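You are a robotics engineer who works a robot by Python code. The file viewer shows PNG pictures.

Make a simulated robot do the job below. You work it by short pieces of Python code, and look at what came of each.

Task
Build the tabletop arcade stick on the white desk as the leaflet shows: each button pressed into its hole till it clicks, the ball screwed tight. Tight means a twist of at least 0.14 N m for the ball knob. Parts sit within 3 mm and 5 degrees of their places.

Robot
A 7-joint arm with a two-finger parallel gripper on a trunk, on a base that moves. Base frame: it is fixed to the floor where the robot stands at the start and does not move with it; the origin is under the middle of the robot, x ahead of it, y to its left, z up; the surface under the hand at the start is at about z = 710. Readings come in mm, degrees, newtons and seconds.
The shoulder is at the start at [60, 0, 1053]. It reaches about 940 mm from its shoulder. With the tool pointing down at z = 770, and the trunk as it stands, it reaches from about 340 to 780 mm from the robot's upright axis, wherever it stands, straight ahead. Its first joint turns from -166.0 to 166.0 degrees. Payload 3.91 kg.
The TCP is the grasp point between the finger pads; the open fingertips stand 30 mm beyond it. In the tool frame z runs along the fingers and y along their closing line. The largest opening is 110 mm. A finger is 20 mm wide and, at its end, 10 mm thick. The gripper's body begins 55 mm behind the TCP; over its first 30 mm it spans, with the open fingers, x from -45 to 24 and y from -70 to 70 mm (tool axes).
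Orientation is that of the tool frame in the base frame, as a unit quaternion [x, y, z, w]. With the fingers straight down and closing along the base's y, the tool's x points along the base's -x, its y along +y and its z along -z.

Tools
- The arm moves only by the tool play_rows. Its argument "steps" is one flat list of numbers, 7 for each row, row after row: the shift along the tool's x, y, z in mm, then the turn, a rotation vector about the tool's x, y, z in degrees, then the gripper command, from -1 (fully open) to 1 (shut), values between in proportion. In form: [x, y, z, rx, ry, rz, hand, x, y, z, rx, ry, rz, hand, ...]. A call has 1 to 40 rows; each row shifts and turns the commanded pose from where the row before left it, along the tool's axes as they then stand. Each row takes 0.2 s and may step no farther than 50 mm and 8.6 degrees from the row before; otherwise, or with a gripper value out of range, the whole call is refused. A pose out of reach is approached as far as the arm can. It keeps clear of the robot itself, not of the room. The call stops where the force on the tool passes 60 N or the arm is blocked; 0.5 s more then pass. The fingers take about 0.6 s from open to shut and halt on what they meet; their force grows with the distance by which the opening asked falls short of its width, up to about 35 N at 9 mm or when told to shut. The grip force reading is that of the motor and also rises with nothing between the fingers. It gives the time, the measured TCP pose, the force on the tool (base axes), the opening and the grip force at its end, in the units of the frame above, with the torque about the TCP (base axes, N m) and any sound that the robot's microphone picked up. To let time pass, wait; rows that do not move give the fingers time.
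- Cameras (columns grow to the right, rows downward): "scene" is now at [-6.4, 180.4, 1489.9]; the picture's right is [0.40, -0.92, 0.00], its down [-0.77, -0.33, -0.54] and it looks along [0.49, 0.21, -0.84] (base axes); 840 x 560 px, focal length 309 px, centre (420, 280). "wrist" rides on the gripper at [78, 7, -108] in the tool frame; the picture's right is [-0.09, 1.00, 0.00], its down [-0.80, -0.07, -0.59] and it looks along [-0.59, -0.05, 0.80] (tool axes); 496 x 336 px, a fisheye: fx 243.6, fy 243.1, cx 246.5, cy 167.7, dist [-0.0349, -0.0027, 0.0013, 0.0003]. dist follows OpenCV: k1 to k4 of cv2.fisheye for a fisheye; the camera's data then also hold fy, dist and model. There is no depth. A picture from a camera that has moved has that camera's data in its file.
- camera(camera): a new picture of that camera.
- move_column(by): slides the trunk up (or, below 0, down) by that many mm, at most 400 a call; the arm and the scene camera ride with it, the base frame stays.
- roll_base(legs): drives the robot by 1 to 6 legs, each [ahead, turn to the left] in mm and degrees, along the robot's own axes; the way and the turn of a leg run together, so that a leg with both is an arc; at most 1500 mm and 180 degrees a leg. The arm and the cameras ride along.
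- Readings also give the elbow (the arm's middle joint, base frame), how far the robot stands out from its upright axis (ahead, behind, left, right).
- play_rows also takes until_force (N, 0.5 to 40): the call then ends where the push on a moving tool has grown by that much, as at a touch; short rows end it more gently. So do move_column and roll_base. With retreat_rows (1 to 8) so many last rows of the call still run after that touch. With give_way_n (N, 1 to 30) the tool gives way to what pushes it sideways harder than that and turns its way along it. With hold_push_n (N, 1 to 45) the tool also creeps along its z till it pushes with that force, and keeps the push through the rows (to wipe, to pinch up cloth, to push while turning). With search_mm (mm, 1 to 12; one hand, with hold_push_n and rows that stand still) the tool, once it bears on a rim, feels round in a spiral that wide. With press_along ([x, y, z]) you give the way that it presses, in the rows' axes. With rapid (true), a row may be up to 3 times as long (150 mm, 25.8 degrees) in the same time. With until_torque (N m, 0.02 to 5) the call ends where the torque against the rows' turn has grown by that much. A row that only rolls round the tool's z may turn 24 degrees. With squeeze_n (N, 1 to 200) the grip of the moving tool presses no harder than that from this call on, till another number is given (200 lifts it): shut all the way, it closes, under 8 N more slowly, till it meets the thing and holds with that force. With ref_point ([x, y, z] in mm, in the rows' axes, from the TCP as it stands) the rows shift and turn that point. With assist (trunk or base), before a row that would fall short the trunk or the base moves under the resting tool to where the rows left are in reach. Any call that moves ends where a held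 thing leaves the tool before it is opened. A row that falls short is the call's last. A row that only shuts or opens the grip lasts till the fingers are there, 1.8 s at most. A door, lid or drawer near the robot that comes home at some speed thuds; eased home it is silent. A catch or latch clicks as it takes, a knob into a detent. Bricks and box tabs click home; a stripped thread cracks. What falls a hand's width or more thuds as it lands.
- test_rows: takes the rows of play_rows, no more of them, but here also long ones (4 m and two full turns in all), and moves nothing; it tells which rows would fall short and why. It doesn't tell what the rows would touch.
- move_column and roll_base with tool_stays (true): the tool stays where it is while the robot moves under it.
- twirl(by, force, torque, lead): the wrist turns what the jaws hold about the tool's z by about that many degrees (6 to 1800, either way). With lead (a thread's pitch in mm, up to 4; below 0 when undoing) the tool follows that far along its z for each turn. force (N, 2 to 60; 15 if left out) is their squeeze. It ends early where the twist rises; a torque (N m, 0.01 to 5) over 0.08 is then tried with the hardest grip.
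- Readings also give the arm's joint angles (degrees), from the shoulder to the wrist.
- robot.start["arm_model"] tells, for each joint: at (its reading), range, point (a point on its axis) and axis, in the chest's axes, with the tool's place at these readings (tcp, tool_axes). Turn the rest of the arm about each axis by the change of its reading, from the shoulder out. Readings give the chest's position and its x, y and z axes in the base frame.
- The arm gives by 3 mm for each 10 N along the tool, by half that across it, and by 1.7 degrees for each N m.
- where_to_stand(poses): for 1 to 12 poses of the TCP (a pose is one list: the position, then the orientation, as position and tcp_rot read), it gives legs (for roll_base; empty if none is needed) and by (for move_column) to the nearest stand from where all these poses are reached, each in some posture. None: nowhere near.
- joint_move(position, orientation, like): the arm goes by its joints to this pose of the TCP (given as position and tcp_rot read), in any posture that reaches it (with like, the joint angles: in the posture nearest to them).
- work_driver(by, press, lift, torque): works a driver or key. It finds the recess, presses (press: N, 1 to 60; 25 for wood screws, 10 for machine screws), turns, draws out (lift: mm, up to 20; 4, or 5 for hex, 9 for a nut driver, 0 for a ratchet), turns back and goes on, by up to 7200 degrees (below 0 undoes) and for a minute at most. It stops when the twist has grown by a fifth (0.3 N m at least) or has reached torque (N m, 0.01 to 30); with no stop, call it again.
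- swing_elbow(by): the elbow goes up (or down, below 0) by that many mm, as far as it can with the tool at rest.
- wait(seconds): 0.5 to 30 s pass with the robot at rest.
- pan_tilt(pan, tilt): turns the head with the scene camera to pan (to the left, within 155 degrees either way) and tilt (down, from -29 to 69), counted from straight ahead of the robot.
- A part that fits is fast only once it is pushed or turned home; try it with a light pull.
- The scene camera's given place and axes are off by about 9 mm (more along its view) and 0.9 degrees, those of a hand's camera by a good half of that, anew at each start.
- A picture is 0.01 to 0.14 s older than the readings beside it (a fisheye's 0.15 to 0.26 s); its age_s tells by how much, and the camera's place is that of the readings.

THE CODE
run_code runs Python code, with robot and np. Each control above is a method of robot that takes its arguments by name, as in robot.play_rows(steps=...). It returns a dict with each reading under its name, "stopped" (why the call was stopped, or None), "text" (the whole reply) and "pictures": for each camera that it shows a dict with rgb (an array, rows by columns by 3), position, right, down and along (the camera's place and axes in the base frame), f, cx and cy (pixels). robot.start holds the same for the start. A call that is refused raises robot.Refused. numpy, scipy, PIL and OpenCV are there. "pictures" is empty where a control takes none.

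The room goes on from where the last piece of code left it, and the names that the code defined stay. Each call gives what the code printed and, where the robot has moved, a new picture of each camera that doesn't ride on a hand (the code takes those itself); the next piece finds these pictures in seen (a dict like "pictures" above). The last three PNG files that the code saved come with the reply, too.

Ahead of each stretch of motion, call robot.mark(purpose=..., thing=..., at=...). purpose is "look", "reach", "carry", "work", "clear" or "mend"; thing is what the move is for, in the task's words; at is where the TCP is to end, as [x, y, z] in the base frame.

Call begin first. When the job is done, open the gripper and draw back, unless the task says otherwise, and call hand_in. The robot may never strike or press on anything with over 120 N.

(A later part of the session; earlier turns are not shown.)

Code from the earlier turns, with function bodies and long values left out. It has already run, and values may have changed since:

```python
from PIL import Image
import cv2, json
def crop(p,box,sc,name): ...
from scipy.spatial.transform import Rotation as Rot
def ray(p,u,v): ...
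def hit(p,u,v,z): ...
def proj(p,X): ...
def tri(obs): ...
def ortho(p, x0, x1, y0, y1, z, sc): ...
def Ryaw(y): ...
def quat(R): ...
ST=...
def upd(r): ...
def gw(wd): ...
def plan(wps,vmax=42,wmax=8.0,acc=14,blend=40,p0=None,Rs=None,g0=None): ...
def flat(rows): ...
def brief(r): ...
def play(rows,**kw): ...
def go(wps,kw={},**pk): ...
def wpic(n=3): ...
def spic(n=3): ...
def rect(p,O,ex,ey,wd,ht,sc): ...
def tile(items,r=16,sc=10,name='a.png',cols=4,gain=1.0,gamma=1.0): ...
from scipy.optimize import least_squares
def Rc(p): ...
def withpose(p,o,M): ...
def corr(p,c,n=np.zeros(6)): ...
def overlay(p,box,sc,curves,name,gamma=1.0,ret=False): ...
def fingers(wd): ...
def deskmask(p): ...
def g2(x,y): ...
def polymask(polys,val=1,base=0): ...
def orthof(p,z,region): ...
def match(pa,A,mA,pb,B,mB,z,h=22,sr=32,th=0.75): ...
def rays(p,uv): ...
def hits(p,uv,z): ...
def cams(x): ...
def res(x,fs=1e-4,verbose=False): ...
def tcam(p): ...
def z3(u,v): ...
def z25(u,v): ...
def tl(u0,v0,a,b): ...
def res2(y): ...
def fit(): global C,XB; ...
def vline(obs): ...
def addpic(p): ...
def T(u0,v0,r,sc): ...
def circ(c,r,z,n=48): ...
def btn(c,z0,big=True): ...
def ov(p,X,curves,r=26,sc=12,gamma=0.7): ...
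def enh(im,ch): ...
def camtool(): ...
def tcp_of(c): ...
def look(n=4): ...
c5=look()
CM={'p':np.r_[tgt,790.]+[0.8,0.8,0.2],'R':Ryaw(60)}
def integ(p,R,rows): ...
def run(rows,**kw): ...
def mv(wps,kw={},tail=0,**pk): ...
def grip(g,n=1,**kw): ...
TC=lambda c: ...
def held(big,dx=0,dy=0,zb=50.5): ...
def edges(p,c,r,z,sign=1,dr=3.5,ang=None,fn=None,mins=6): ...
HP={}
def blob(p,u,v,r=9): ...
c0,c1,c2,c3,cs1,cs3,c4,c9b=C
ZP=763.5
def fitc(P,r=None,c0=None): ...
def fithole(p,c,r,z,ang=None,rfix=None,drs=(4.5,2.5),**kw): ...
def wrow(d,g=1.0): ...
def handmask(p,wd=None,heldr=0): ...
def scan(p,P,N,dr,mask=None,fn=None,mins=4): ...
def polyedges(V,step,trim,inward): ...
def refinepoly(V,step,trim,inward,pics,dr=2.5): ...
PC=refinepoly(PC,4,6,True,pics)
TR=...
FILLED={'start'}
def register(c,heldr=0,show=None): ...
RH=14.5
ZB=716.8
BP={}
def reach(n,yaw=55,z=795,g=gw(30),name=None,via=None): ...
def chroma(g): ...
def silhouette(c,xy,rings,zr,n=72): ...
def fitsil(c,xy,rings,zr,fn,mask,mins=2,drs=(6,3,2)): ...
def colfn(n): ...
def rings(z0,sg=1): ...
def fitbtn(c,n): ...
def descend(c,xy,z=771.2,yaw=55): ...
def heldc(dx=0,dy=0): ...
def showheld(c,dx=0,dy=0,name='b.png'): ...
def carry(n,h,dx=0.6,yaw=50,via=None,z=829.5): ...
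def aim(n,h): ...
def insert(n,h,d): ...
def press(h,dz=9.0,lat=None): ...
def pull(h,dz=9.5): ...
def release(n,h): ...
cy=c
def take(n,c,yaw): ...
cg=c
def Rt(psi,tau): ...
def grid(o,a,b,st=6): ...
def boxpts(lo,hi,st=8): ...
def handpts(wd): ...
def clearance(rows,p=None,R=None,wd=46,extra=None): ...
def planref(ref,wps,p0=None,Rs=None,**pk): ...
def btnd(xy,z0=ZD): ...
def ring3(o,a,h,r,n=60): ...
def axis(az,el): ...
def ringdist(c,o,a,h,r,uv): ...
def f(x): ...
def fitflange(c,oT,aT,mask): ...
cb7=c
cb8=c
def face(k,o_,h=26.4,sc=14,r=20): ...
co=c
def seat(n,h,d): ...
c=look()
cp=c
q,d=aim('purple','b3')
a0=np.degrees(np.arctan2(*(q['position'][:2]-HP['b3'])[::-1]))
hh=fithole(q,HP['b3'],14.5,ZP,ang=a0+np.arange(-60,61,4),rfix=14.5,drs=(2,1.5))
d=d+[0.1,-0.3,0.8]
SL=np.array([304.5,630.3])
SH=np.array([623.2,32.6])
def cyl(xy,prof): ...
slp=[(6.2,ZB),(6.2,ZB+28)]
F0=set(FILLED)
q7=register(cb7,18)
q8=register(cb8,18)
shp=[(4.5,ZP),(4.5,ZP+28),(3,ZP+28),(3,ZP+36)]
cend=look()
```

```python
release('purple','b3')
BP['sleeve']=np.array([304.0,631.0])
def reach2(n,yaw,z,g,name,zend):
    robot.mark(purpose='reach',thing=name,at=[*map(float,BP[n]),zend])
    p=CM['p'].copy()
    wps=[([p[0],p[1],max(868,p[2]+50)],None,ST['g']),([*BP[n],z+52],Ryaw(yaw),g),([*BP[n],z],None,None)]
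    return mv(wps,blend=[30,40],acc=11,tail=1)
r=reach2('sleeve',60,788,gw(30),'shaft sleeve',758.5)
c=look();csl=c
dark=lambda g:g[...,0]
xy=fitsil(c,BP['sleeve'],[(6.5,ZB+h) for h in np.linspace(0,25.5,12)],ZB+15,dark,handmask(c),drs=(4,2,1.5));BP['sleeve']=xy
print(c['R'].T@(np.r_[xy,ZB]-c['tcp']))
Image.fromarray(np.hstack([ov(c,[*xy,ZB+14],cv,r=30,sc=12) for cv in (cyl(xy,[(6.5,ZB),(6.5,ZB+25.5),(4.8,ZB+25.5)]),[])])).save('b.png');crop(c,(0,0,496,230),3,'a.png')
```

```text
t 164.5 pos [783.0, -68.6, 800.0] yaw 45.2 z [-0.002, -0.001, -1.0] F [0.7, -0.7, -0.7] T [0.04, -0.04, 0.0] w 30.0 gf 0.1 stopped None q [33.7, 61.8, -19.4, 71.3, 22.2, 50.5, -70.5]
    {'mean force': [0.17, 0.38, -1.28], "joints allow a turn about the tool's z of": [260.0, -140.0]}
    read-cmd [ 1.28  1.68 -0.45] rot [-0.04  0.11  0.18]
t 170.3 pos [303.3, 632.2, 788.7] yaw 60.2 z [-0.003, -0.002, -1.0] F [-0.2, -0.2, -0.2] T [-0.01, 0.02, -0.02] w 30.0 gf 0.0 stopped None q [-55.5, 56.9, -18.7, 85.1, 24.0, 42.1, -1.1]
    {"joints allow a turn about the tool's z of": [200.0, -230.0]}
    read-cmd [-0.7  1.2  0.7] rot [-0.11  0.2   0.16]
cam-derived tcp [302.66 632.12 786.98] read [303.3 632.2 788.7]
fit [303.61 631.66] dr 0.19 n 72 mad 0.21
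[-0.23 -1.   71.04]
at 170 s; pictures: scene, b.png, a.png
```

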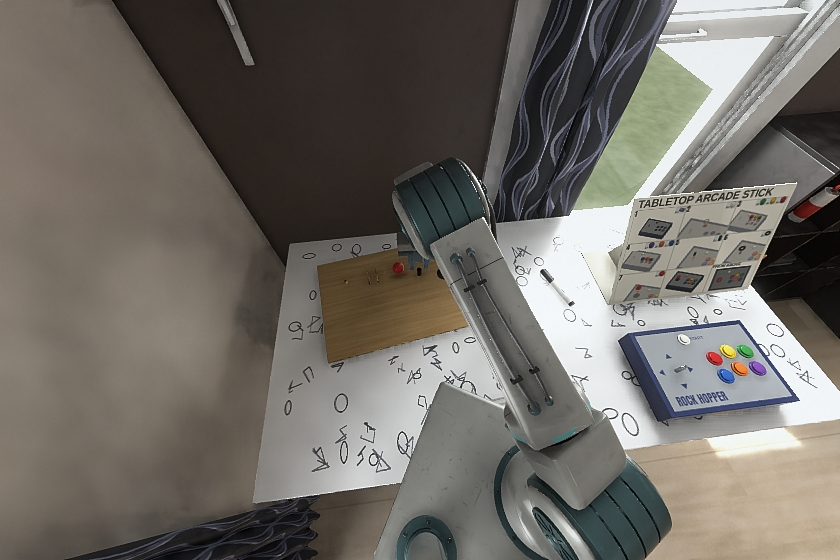

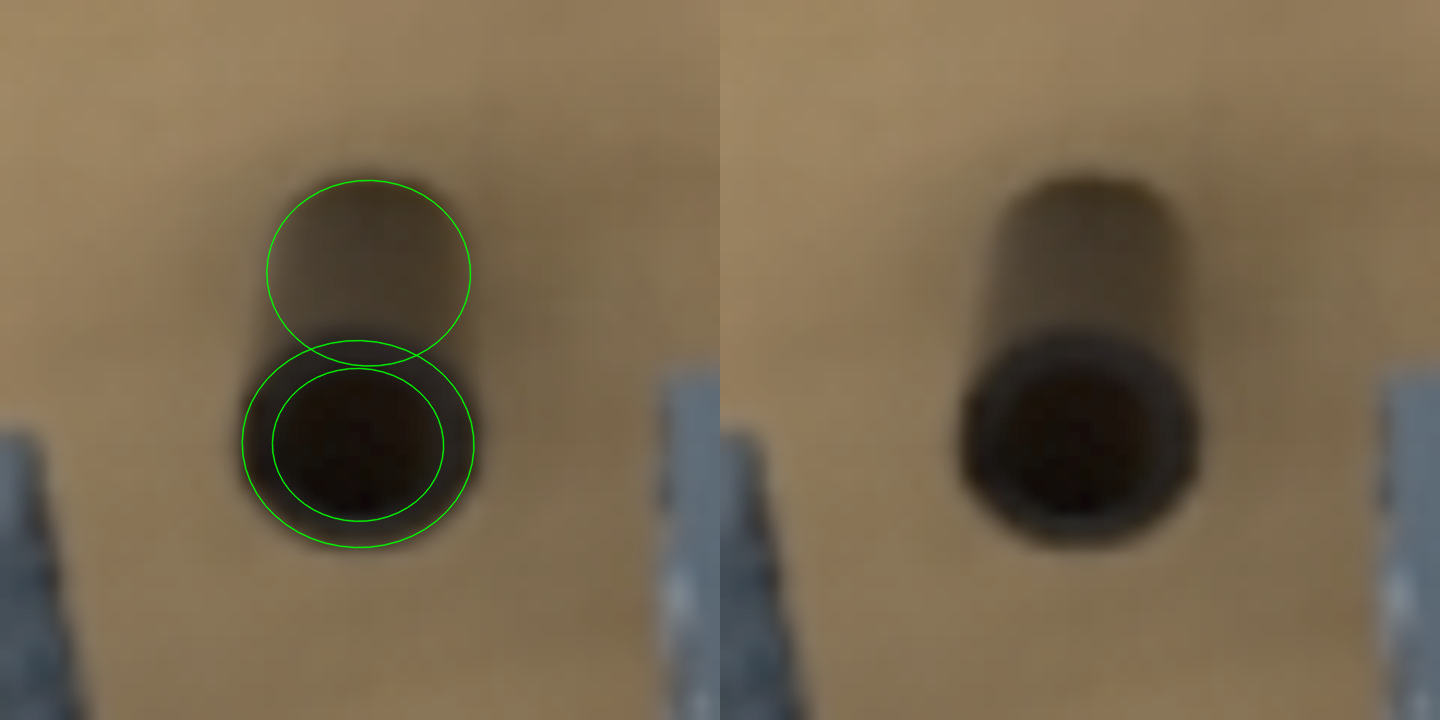

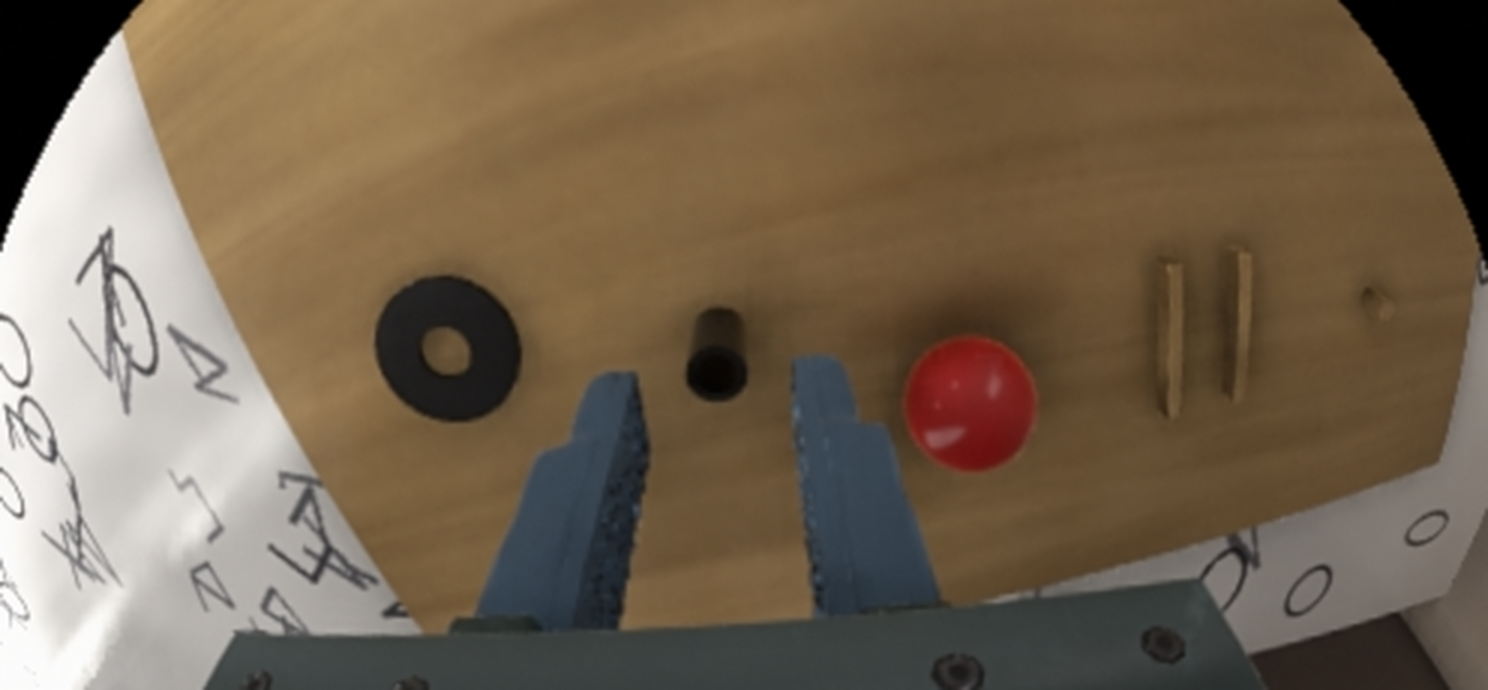

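```python
d=np.r_[xy,757.5]-c['tcp'];p=CM['p'].copy()
r=mv([(p+d*[1,1,0.5],Ryaw(60),gw(24)),(p+d,None,None)],kw=dict(until_force=4),acc=3.5,vmax=5,blend=5)
c=look()
slr=[(6.6,ZB+h) for h in np.linspace(0,25.5,12)]
x2=fitsil(c,xy,slr,ZB+15,dark,handmask(c),drs=(3,2,1.5));off=c['R'].T@(np.r_[x2,ZB]-c['tcp']);print(off)
assert abs(off[0])<2.5 and abs(off[1])<2.5
r=run([wrow(c['R']@[0,off[1],0],gw(14)),wrow([0,0,0],1),wrow([0,0,0],1)])
c=look();cs2=c
Image.fromarray(np.hstack([ov(TC(c),[0,0,30],cv,r=35,sc=10) for cv in (cyl([off[0],0],[(6.6,off[2]),(6.6,off[2]-25.5),(4.8,off[2]-25.5)]),[])])).save('b.png')
```

```text
t 172.2 pos [305.5, 631.4, 757.6] yaw 60.2 z [-0.003, -0.002, -1.0] F [-0.2, -0.2, 0.8] T [-0.01, 0.0, -0.02] w 23.9 gf 0.1 stopped None q [-54.6, 60.2, -17.5, 84.2, 24.5, 39.7, -1.5]
    {"joints allow a turn about the tool's z of": [200.0, -230.0]}
    read-cmd [ 0.87  0.9  -0.06] rot [-0.11  0.2   0.16]
cam-derived tcp [304.88 630.7  756.93] read [305.5 631.4 757.6]
fit [305.27 632.39] dr -0.03 n 72 mad 0.45
[-1.39  0.47 40.46]
t 173.6 pos [303.7, 632.3, 757.7] yaw 60.2 z [-0.003, -0.002, -1.0] F [0.0, -0.2, 0.8] T [-0.01, -0.02, 0.01] w 12.8 gf 34.9 stopped None q [-54.7, 60.2, -17.5, 84.1, 24.5, 39.7, -1.3]
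    {'mean force': [-0.06, -0.09, 0.36], "joints allow a turn about the tool's z of": [200.0, -230.0]}
    read-cmd [-0.52  1.56  0.04] rot [-0.11  0.2   0.16]
cam-derived tcp [303.56 631.11 757.57] read [303.7 632.3 757.7]
at 174 s; pictures: scene, b.png
```

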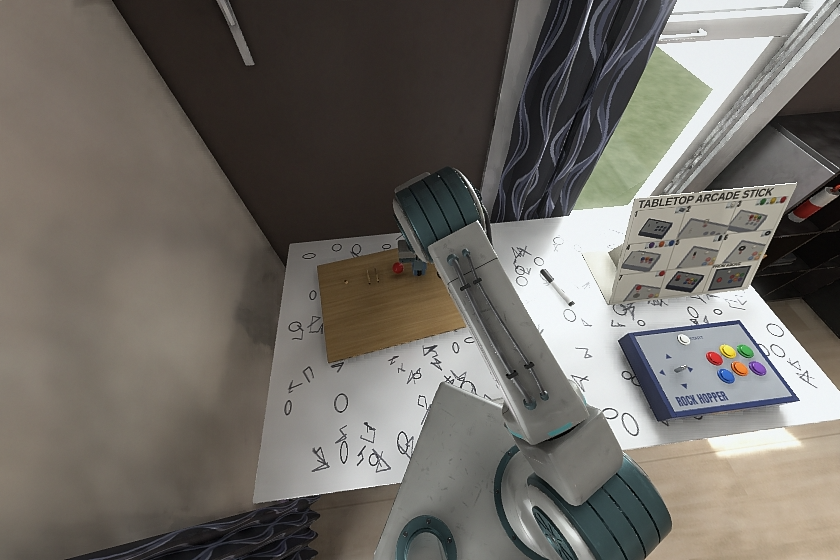

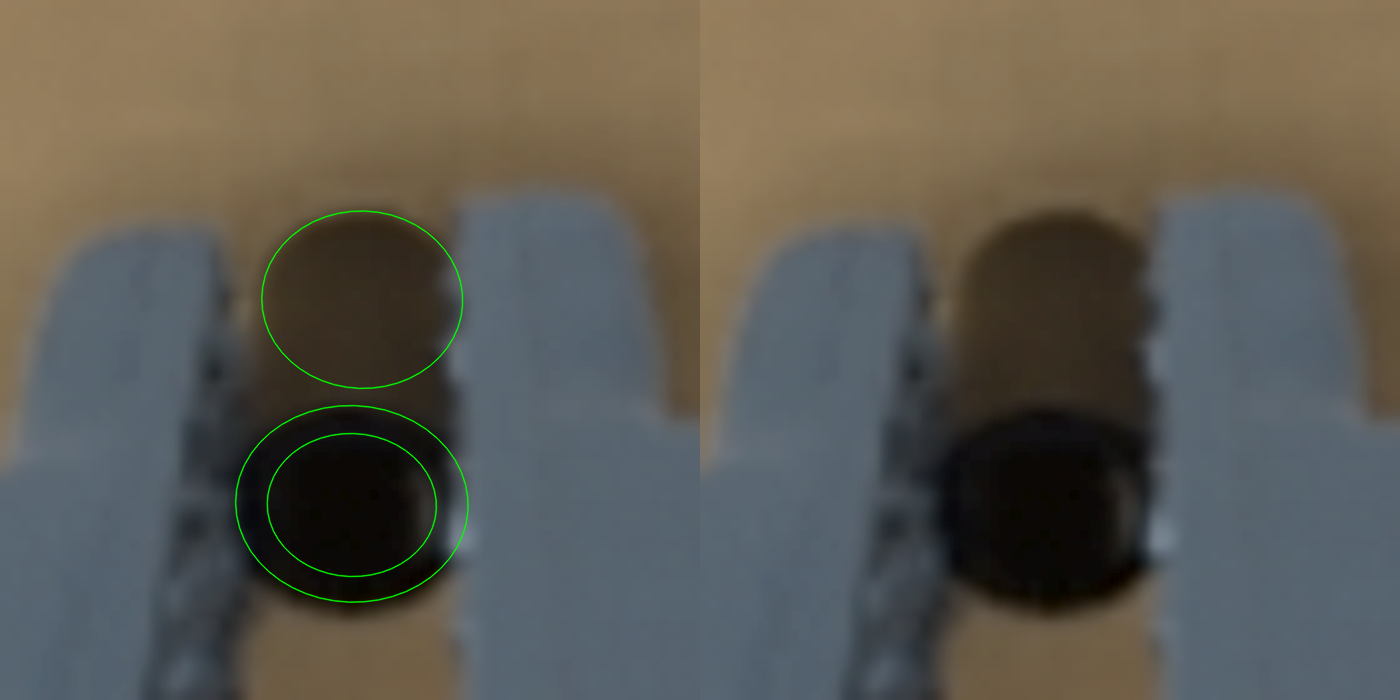

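```python
SH=np.array([624.0,33.0]);sb=np.array([-1.55,0,40.7])
def carry2(name,xy,z,yaw,zend,lift=85):
    robot.mark(purpose='carry',thing=name,at=[*map(float,xy),zend])
    p=CM['p'].copy()
    return mv([(p+[0,0,lift],None,1),([*xy,z+48],Ryaw(yaw),None),([*xy,z],None,None)],blend=[50,38],acc=10,tail=1)
r=carry2('shaft sleeve',SH-(Ryaw(55)@sb)[:2]-[0.3,0.5],850,55,804.5)
c=look();q=register(c,7,show='a.png');cs3_=c
shp=[(4.5,ZP),(4.5,ZP+25.5),(3,ZP+35)]
Image.fromarray(np.hstack([ov(q,[*SH,ZP+25],cv,r=30,sc=12) for cv in (cyl(SH,shp),[])])).save('b.png');print(np.round(proj(q,[*SH,ZP+25])))
```

```text
t 178.8 pos [624.4, 32.5, 849.5] yaw 55.2 z [-0.006, -0.001, -1.0] F [-0.2, -0.6, -0.4] T [-0.02, 0.02, -0.02] w 12.8 gf 34.2 stopped None q [19.8, 37.9, -20.6, 113.3, 23.1, 33.0, -78.9]
    {"joints allow a turn about the tool's z of": [290.0, -170.0]}
    read-cmd [ 1.59  1.27 -0.5 ] rot [-0.06  0.36  0.18]
cam-derived tcp [625.04  31.04 849.8 ] read [624.4  32.5 849.5]
register [-0.61 -1.3   2.33 -0.06  0.01 -0.38] n 153 mad 0.35 tcp [624.11  30.47 851.98]
[242. 117.]
at 179 s; pictures: scene, a.png, b.png
```

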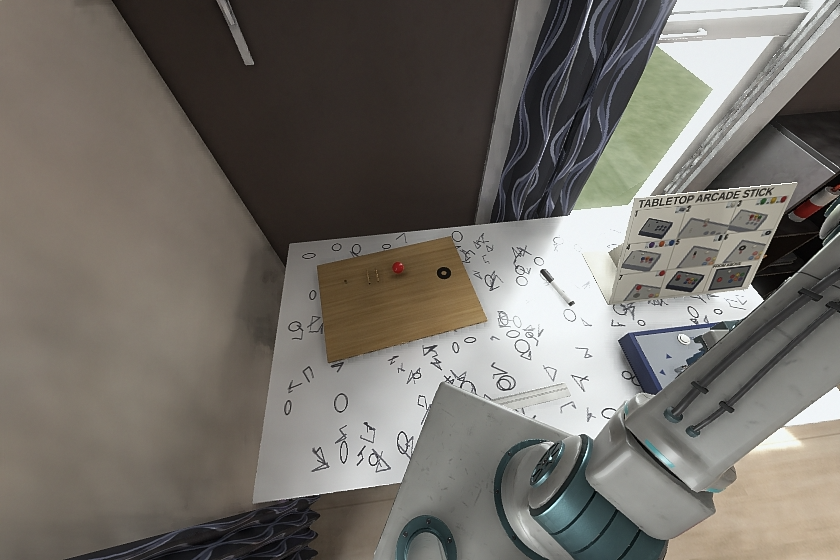

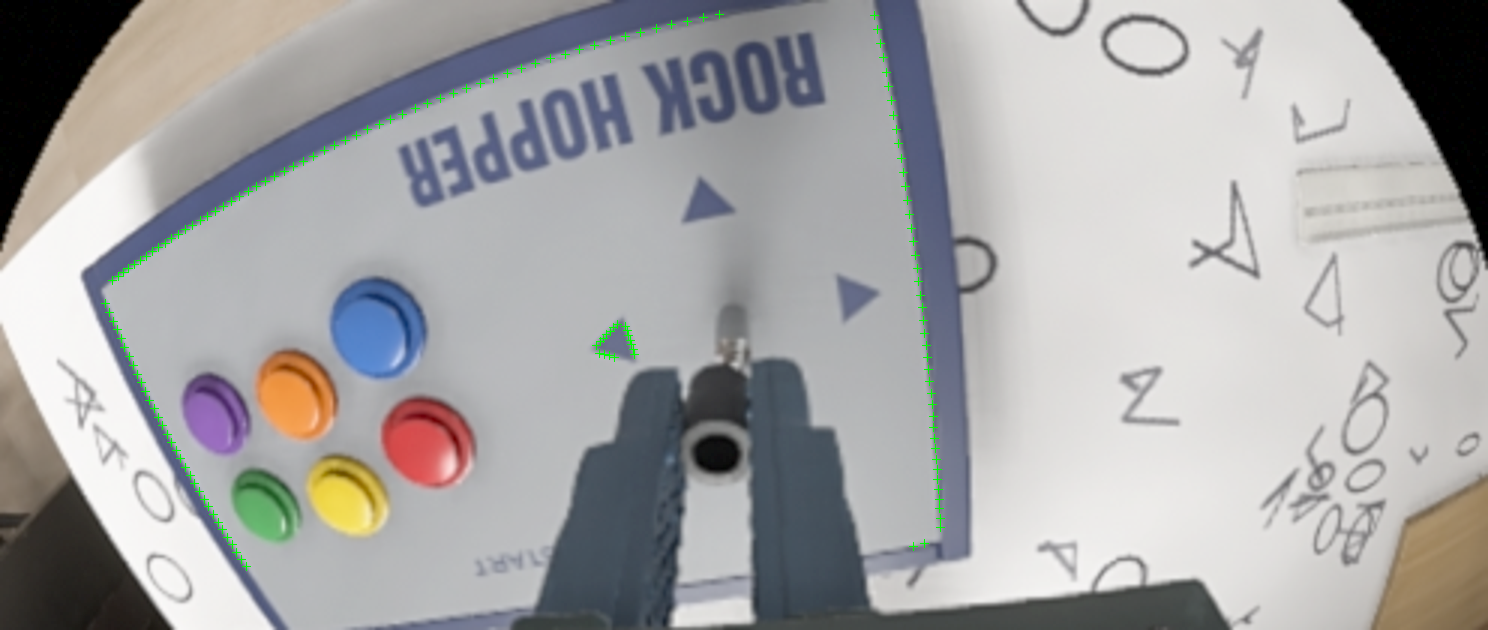

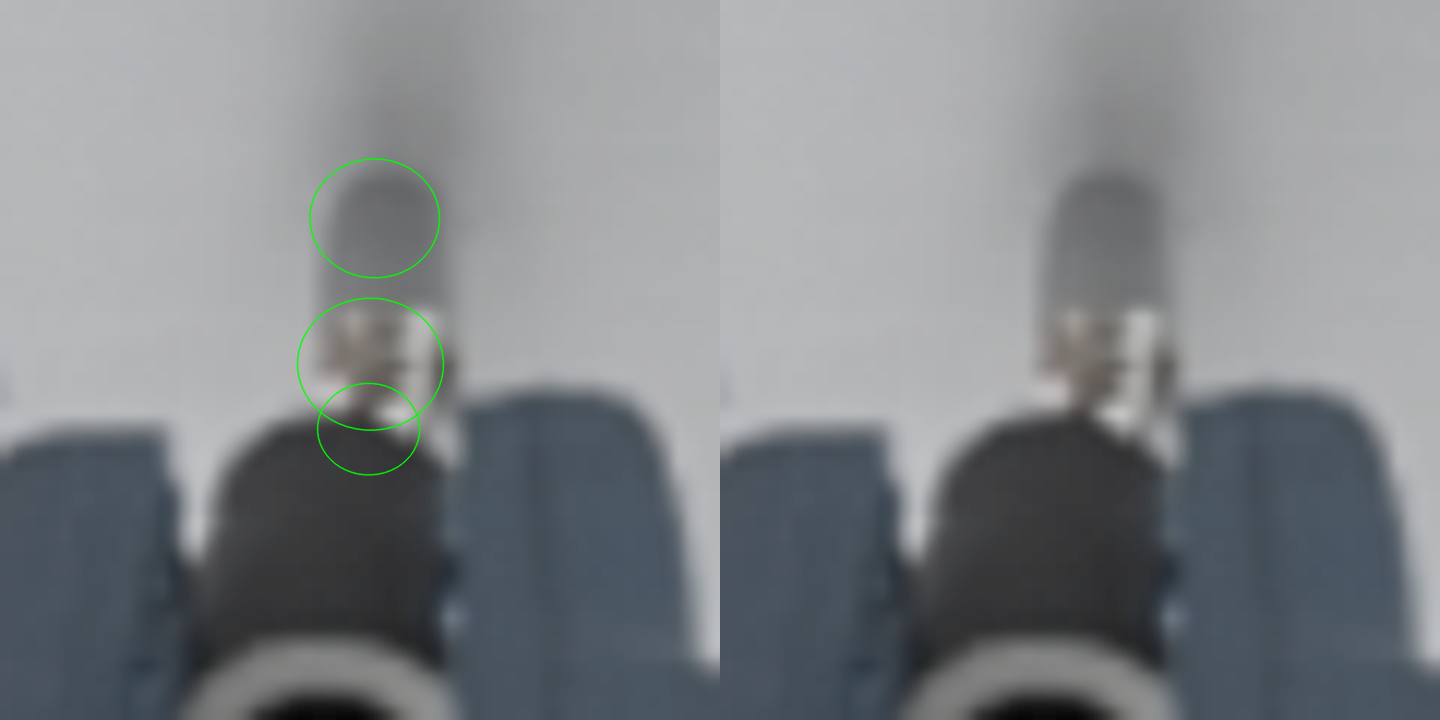

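```python
USEFRONT=False
def register(c,heldr=0,show=None,quiet=False,filled=None):
    filled=FILLED if filled is None else filled
    mask=handmask(c,heldr=heldr)
    for n in filled:
        if n in HP: cv2.fillConvexPoly(mask,cv2.convexHull(proj(c,np.vstack([circ(HP[n],18,ZP),circ(HP[n],15,ZP+8)])).astype(np.int32)),0)
    cv2.fillConvexPoly(mask,cv2.convexHull(proj(c,np.vstack([circ(SH,8,ZP),circ(SH,6,ZP+36)])).astype(np.int32)),0)
    E=polyedges(PC,4,6,True)
    if not USEFRONT: E.pop(1)
    E=E+sum([polyedges(V,1.0,2.5,False) for V in TR],[])
    for n,h in HP.items():
        if n in filled: continue
        a0=np.arctan2(*(c['position'][:2]-h)[::-1]);t=a0+np.radians(np.arange(-80,81,8));N=np.c_[np.cos(t),np.sin(t),0*t]
        E.append((np.r_[h,ZP]+N*RH,N))
    P=np.vstack([e[0] for e in E]);N=np.vstack([e[1] for e in E]);t,M=camtool()
    def cam(x):
        R=Rot.from_rotvec(np.radians(x[3:])).as_matrix()@c['R'];q=withpose(c,c['tcp']+x[:3]+R@t,R@M);q['tcp']=c['tcp']+x[:3];q['R']=R;return q
    x=np.zeros(6)
    for dr in (4,2):
        uv,ok=scan(cam(x),P,N,dr,mask)
        def f(x):
            e=((hits(cam(x),uv[ok],ZP)-P[ok])*N[ok]).sum(1)/0.5;e=np.sign(e)*np.sqrt(np.log1p(e**2))
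            return np.r_[e,x/[3,3,1,.07,.07,.3]]
        o=least_squares(f,x);x=o.x
    q=cam(x);e=((hits(q,uv[ok],ZP)-P[ok])*N[ok]).sum(1);q['mask']=mask
    if not quiet: print('register',x,'n',ok.sum(),'mad',np.median(np.abs(e)).round(2),'tcp',q['tcp'])
    if show: overlay(q,(0,0,496,210),3,[[X] for X in P[ok]],show,0.7)
    return q
F4={'start','t1','t2','t3'}
q=register(cs3_,7);q7=register(cb7,18,filled=F4);q8=register(cb8,18,filled=F4)
P,N=polyedges(PC,4,6,True)[1]
for k in (q,q7,q8):
    uv,ok=scan(k,P,N,3.5,k['mask']);e=((hits(k,uv[ok],ZP)-P[ok])*N[ok]).sum(1);print(ok.nonzero()[0][::8],e[::8])
for k,VV in ((q,[[(702,175),(736,212),(681,223)],[(834,274),(881,293),(841,324)]]),(q7,[[(380,275),(418,294),(384,322)]])):
    for V in VV:
        V=refinepoly([hit(k,*z3(*uv),ZP)[:2] for uv in V],1,2.5,False,[(k,k['mask'])],2);print(V.mean(0),np.linalg.norm(V-np.roll(V,1,0),axis=1))
        if k is q: TR.append(V)
print([V.mean(0) for V in TR],np.mean([V.mean(0) for V in TR],0))
```

```text
register [-0.53 -1.18  2.21 -0.02 -0.02  0.08] n 103 mad 0.11 tcp [624.19  30.59 851.86]
register [ 0.27 -0.98  0.88  0.   -0.01 -0.04] n 167 mad 0.1 tcp [704.89 -50.61 815.16]
register [ 0.07 -1.23 -0.1  -0.   -0.07 -0.04] n 163 mad 0.1 tcp [706.72 -48.84 808.62]
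[ 9 17 25 33 41 49 57 65] [ 1.2 -0.2 -0.   1.3  1.7  1.5  2.1  2. ]
[ 0  8 16 24] [0.9 1.1 1.1 1. ]
[ 0  8 16 24] [0.8 0.8 1.1 0.9]
[607.89   4.5 ] [14.08 14.32 15.13]
[593.7   50.31] [14.95 14.33 13.73]
[607.84   4.62] [13.86 15.17 13.95]
[array([639.81,  64.44]), array([653.86,  18.49]), array([607.89,   4.5 ]), array([593.7 ,  50.31])] [623.82  34.44]
at 179 s; pictures: none, as the robot has not moved
```

```python
SH=np.mean([V.mean(0) for V in TR],0)
q=register(cs3_,7);tc=TC(cs3_)
e=edges(tc,sb[:2],6.5,sb[2],sign=1,ang=np.arange(-80,35,5),dr=1.5);ft=fitc(hits(tc,e,sb[2]),6.4,sb[:2]);print(ft,fitc(hits(tc,e,sb[2])))
Image.fromarray(np.hstack([ov(q,[*SH,ZP+25],cyl(SH,shp),r=25,sc=10),ov(q7,[*SH,ZP+16],cyl(SH,shp),r=25,sc=10),ov(tc,[0,0,28],cyl(sb[:2],[(6.5,sb[2]),(6.5,sb[2]-26),(4.8,sb[2]-26)]),r=25,sc=10)])).save('b.png')
d=np.r_[SH,ZP]-(q['tcp']+q['R']@sb);print(d)
```

```text
register [-0.53 -1.18  2.21 -0.02 -0.02  0.08] n 163 mad 0.1 tcp [624.19  30.59 851.86]
(array([-1.4 , -0.45]), 0.1) (array([-1.78, -0.29,  6.75]), 0.08)
[ -1.02   2.67 -47.65]
at 179 s; pictures: b.png
```

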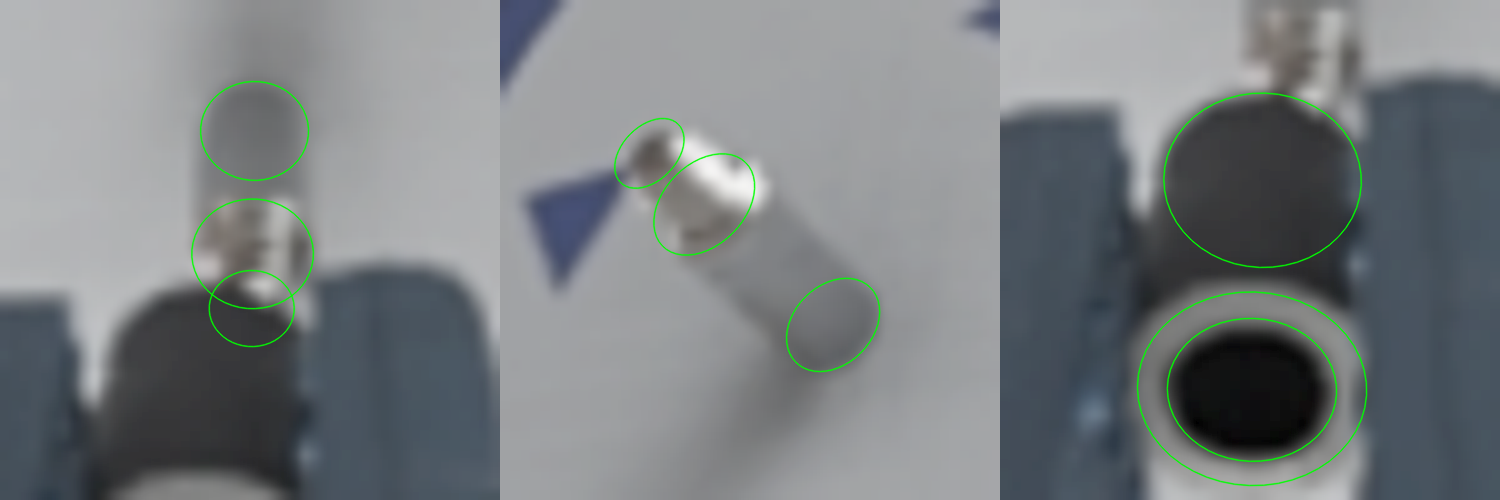

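```python
sb=np.array([-1.6,-0.2,40.7]);SH3=np.r_[SH,ZP]
d=SH3-(q['tcp']+q['R']@sb)
rows=[wrow([d[0]*.55,d[1]*.55,-3]),wrow([d[0]*.45,d[1]*.45,-4]),wrow([0,0,-4]),wrow([0,0,-4]),wrow([0,0,-2.5]),wrow([0,0,-0.5])]
r=run(rows,until_force=3)
c=look();q=register(c,7);d=SH3-(q['tcp']+q['R']@sb);print(d)
Image.fromarray(np.hstack([ov(q,[*SH,ZP+25],cv,r=30,sc=12) for cv in (cyl(SH,shp),[])])).save('b.png')
```

```text
t 180.4 pos [622.0, 35.5, 832.3] yaw 55.2 z [-0.005, -0.003, -1.0] F [-0.4, 0.2, -0.1] T [-0.02, 0.0, -0.01] w 12.8 gf 34.9 stopped None q [20.4, 39.8, -19.2, 113.8, 24.1, 30.5, -79.3]
    {"joints allow a turn about the tool's z of": [290.0, -170.0]}
    read-cmd [0.4  1.53 0.3 ] rot [-0.16  0.31  0.18]
cam-derived tcp [622.51  36.61 832.66] read [622.   35.5 832.3]
register [-0.14 -0.6  -0.18 -0.01 -0.    0.07] n 156 mad 0.1 tcp [622.12  35.46 832.3 ]
[  0.82  -2.08 -28.1 ]
at 180 s; pictures: scene, b.png
```

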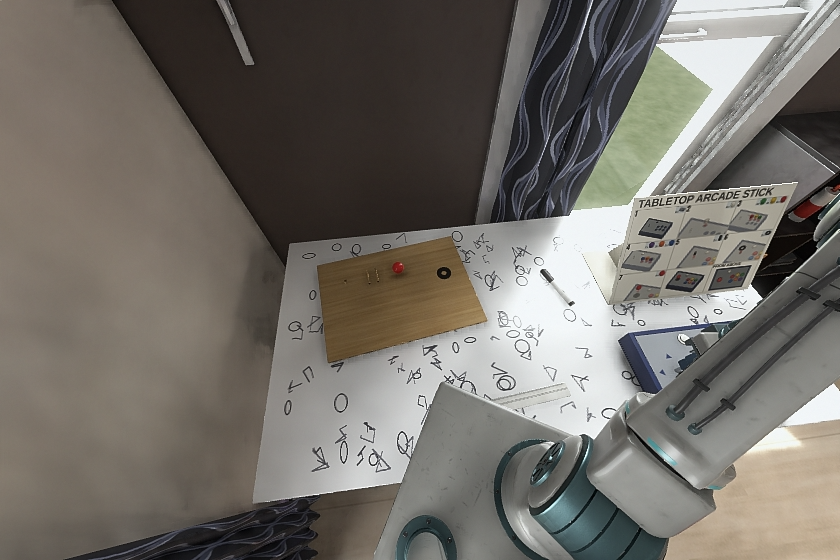

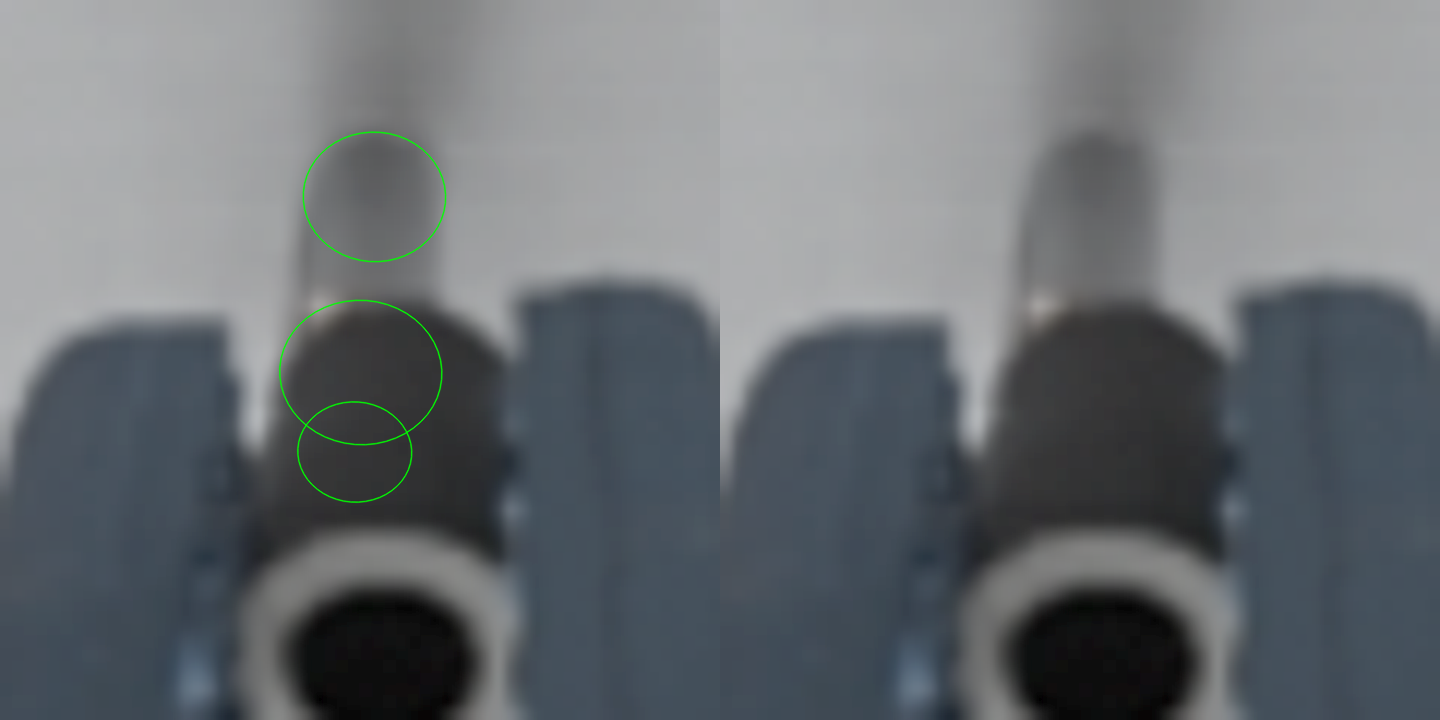

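```python
rows=[wrow([d[0]*.35,d[1]*.35,-0.5])]*2+[wrow([0,0,-1.5])]*4+[wrow([0,0,-4])]*4+[wrow([0,0,-2])]*2+[wrow([0,0,-1])]*2
r=run(rows,until_force=4)
c=look();q=register(c,7);d=SH3-(q['tcp']+q['R']@sb);print(d)
Image.fromarray(np.hstack([ov(q,[*SH,ZP+15],cv,r=30,sc=12) for cv in (cyl(SH,shp),[])])).save('b.png')
```

```text
t 183.4 pos [624.0, 33.7, 804.4] yaw 55.2 z [-0.005, -0.003, -1.0] F [-0.3, -0.7, 0.0] T [-0.02, -0.01, 0.03] w 12.8 gf 34.6 stopped None q [22.5, 43.2, -16.9, 113.3, 25.3, 27.3, -80.6]
    {"joints allow a turn about the tool's z of": [290.0, -170.0]}
    read-cmd [1.82 1.19 1.4 ] rot [-0.16  0.31  0.18]
cam-derived tcp [623.93  33.83 803.63] read [624.   33.7 804.4]
register [-0.75 -0.88  0.22  0.    0.01  0.14] n 119 mad 0.09 tcp [623.21  32.89 804.23]
[-0.26  0.45 -0.02]
at 183 s; pictures: scene, b.png
```

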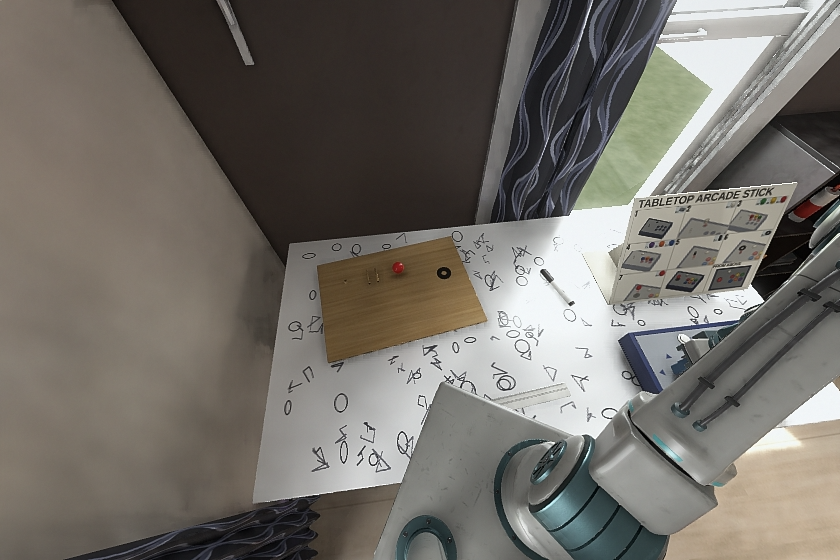

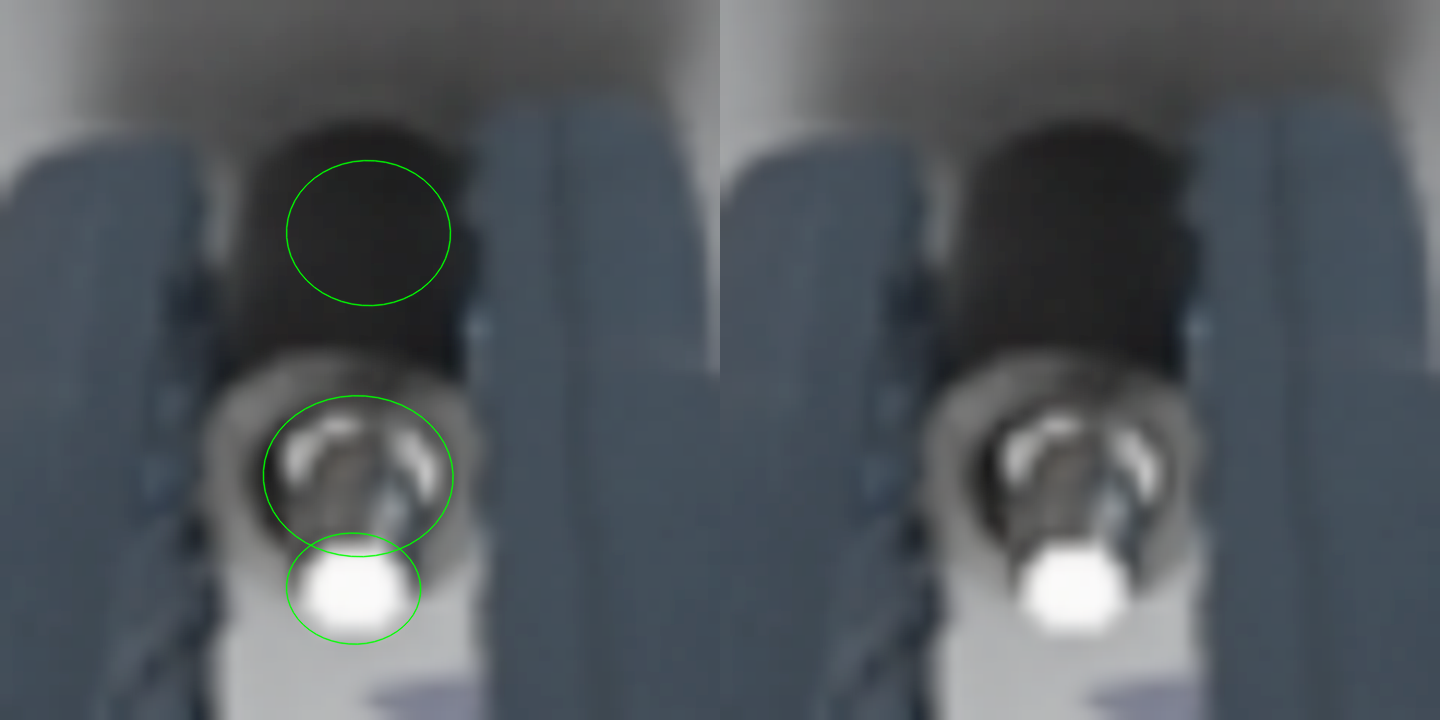

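```python
robot.mark(purpose='work',thing='shaft sleeve',at=[623.2,32.9,803.5])
r=run([wrow([0,0,-1.7])]*2+[wrow([0,0,0])])
c=look();q=register(c,7);d=SH3-(q['tcp']+q['R']@sb);print(d)
WA=fithole(csl,[367.3,590.5],19,ZB+1.2,fn=dark);print(WA,fithole(c4,[367.3,590.5],19,ZB+1.2,fn=dark),fithole(csl,WA[0][:2],7,ZB+1.2,fn=dark,sign=-1,drs=(2,1.5)))
wv=[(19,ZB),(19,ZB+2),(7.2,ZB+2),(7.2,ZB)]
Image.fromarray(np.vstack([np.hstack([ov(k,[*WA[0][:2],ZB],cv,r=30,sc=8,gamma=0.5) for k in (csl,c5,cp)]) for cv in (cyl(WA[0][:2],wv),[])])).save('a.png')
```

```text
t 184.1 pos [622.8, 33.3, 803.4] yaw 55.3 z [-0.003, -0.004, -1.0] F [-1.0, 0.3, 7.9] T [-0.02, 0.0, 0.01] w 12.8 gf 35.0 stopped None q [22.6, 43.3, -16.8, 113.2, 25.3, 27.1, -80.6]
    {"joints allow a turn about the tool's z of": [290.0, -170.0]}
    read-cmd [0.62 0.79 3.8 ] rot [-0.21  0.15  0.28]
cam-derived tcp [622.02  32.62 803.31] read [622.8  33.3 803.4]
register [ 0.16  0.24 -0.17  0.01  0.05  0.08] n 117 mad 0.1 tcp [622.57  33.2  803.18]
[0.3  0.17 1.03]
(array([366.09, 590.74,  21.07]), 0.05, 46) (array([365.8 , 590.43,  22.16]), 0.0, 3) (array([365.6 , 590.73,   7.17]), 0.17, 60)
at 184 s; pictures: scene, a.png
```

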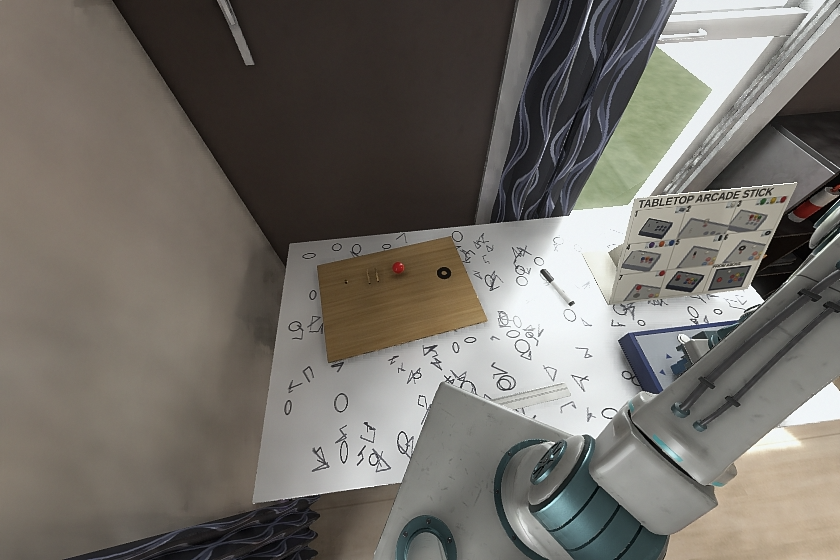

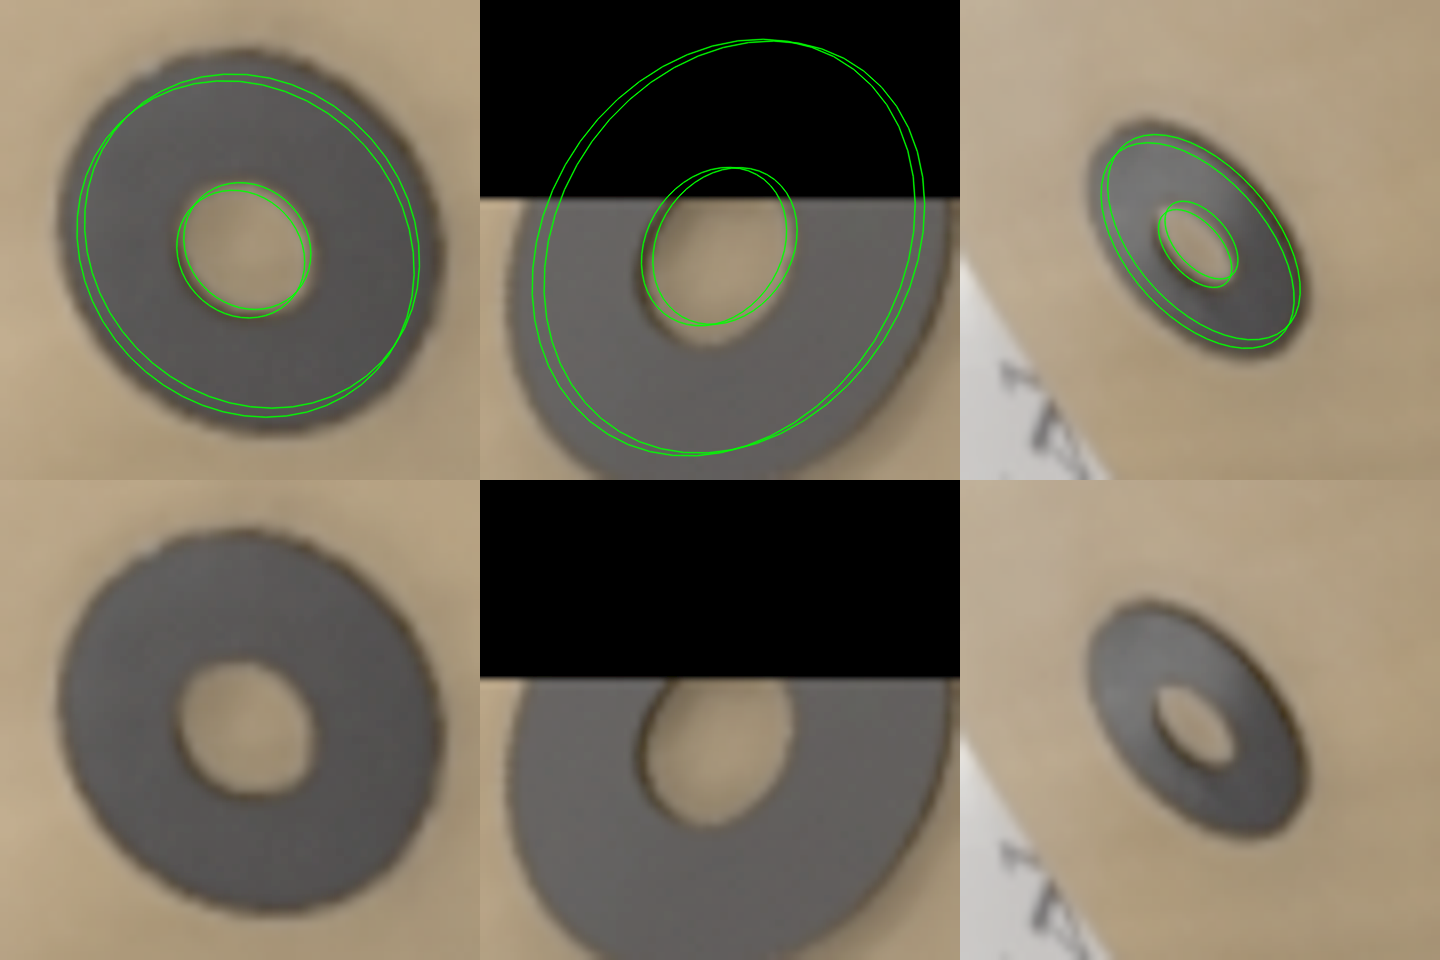

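```python
ZB=717.6
robot.mark(purpose='clear',thing='shaft sleeve',at=[623,33,865])
r=run([wrow([0,0,2.5],gw(18)),wrow([0,0,1],gw(30))])
BP['washer']=np.array([366.3,590.5])
r=reach2('washer',55,770,gw(54),'dust washer',749)
c=look();cw=c
wr=[(20.9,ZB),(20.9,ZB+2)]
xy=fitsil(c,BP['washer'],wr,ZB+1,dark,handmask(c),drs=(4,2,1.5));print(xy-BP['washer'],c['R'].T@(np.r_[xy,ZB]-c['tcp']))
wv=[(20.9,ZB),(20.9,ZB+2),(7.4,ZB+2),(7.4,ZB)]
Image.fromarray(np.hstack([ov(c,[*xy,ZB],cv,r=55,sc=7) for cv in (cyl(xy,wv),[])])).save('b.png')
s=spic();tile([(s,682,368)],r=30,sc=12,cols=1,name='a.png')
```

```text
t 184.8 pos [622.9, 34.4, 803.3] yaw 55.3 z [-0.004, -0.002, -1.0] F [-0.6, 0.5, -0.2] T [-0.01, -0.01, 0.02] w 30.1 gf 0.0 stopped None q [22.7, 43.2, -16.7, 113.5, 25.3, 27.0, -80.6]
    {"joints allow a turn about the tool's z of": [290.0, -170.0]}
    read-cmd [0.72 1.89 0.2 ] rot [-0.11  0.2   0.28]
t 189.7 pos [366.1, 590.7, 770.9] yaw 55.3 z [-0.006, -0.001, -1.0] F [1.1, 0.1, -0.3] T [-0.02, -0.01, 0.01] w 52.8 gf 0.1 stopped None q [-50.5, 57.5, -21.1, 89.5, 29.4, 38.8, -7.9]
    {"joints allow a turn about the tool's z of": [200.0, -230.0]}
    read-cmd [-0.2  0.2  0.9] rot [-0.06  0.36  0.28]
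cam-derived tcp [366.15 591.12 769.62] read [366.1 590.7 770.9]
fit [368.34 590.42] dr 0.75 n 72 mad 0.05
[ 2.04 -0.08] [-1.09 -2.35 52.65]
at 190 s; pictures: scene, b.png, a.png
```

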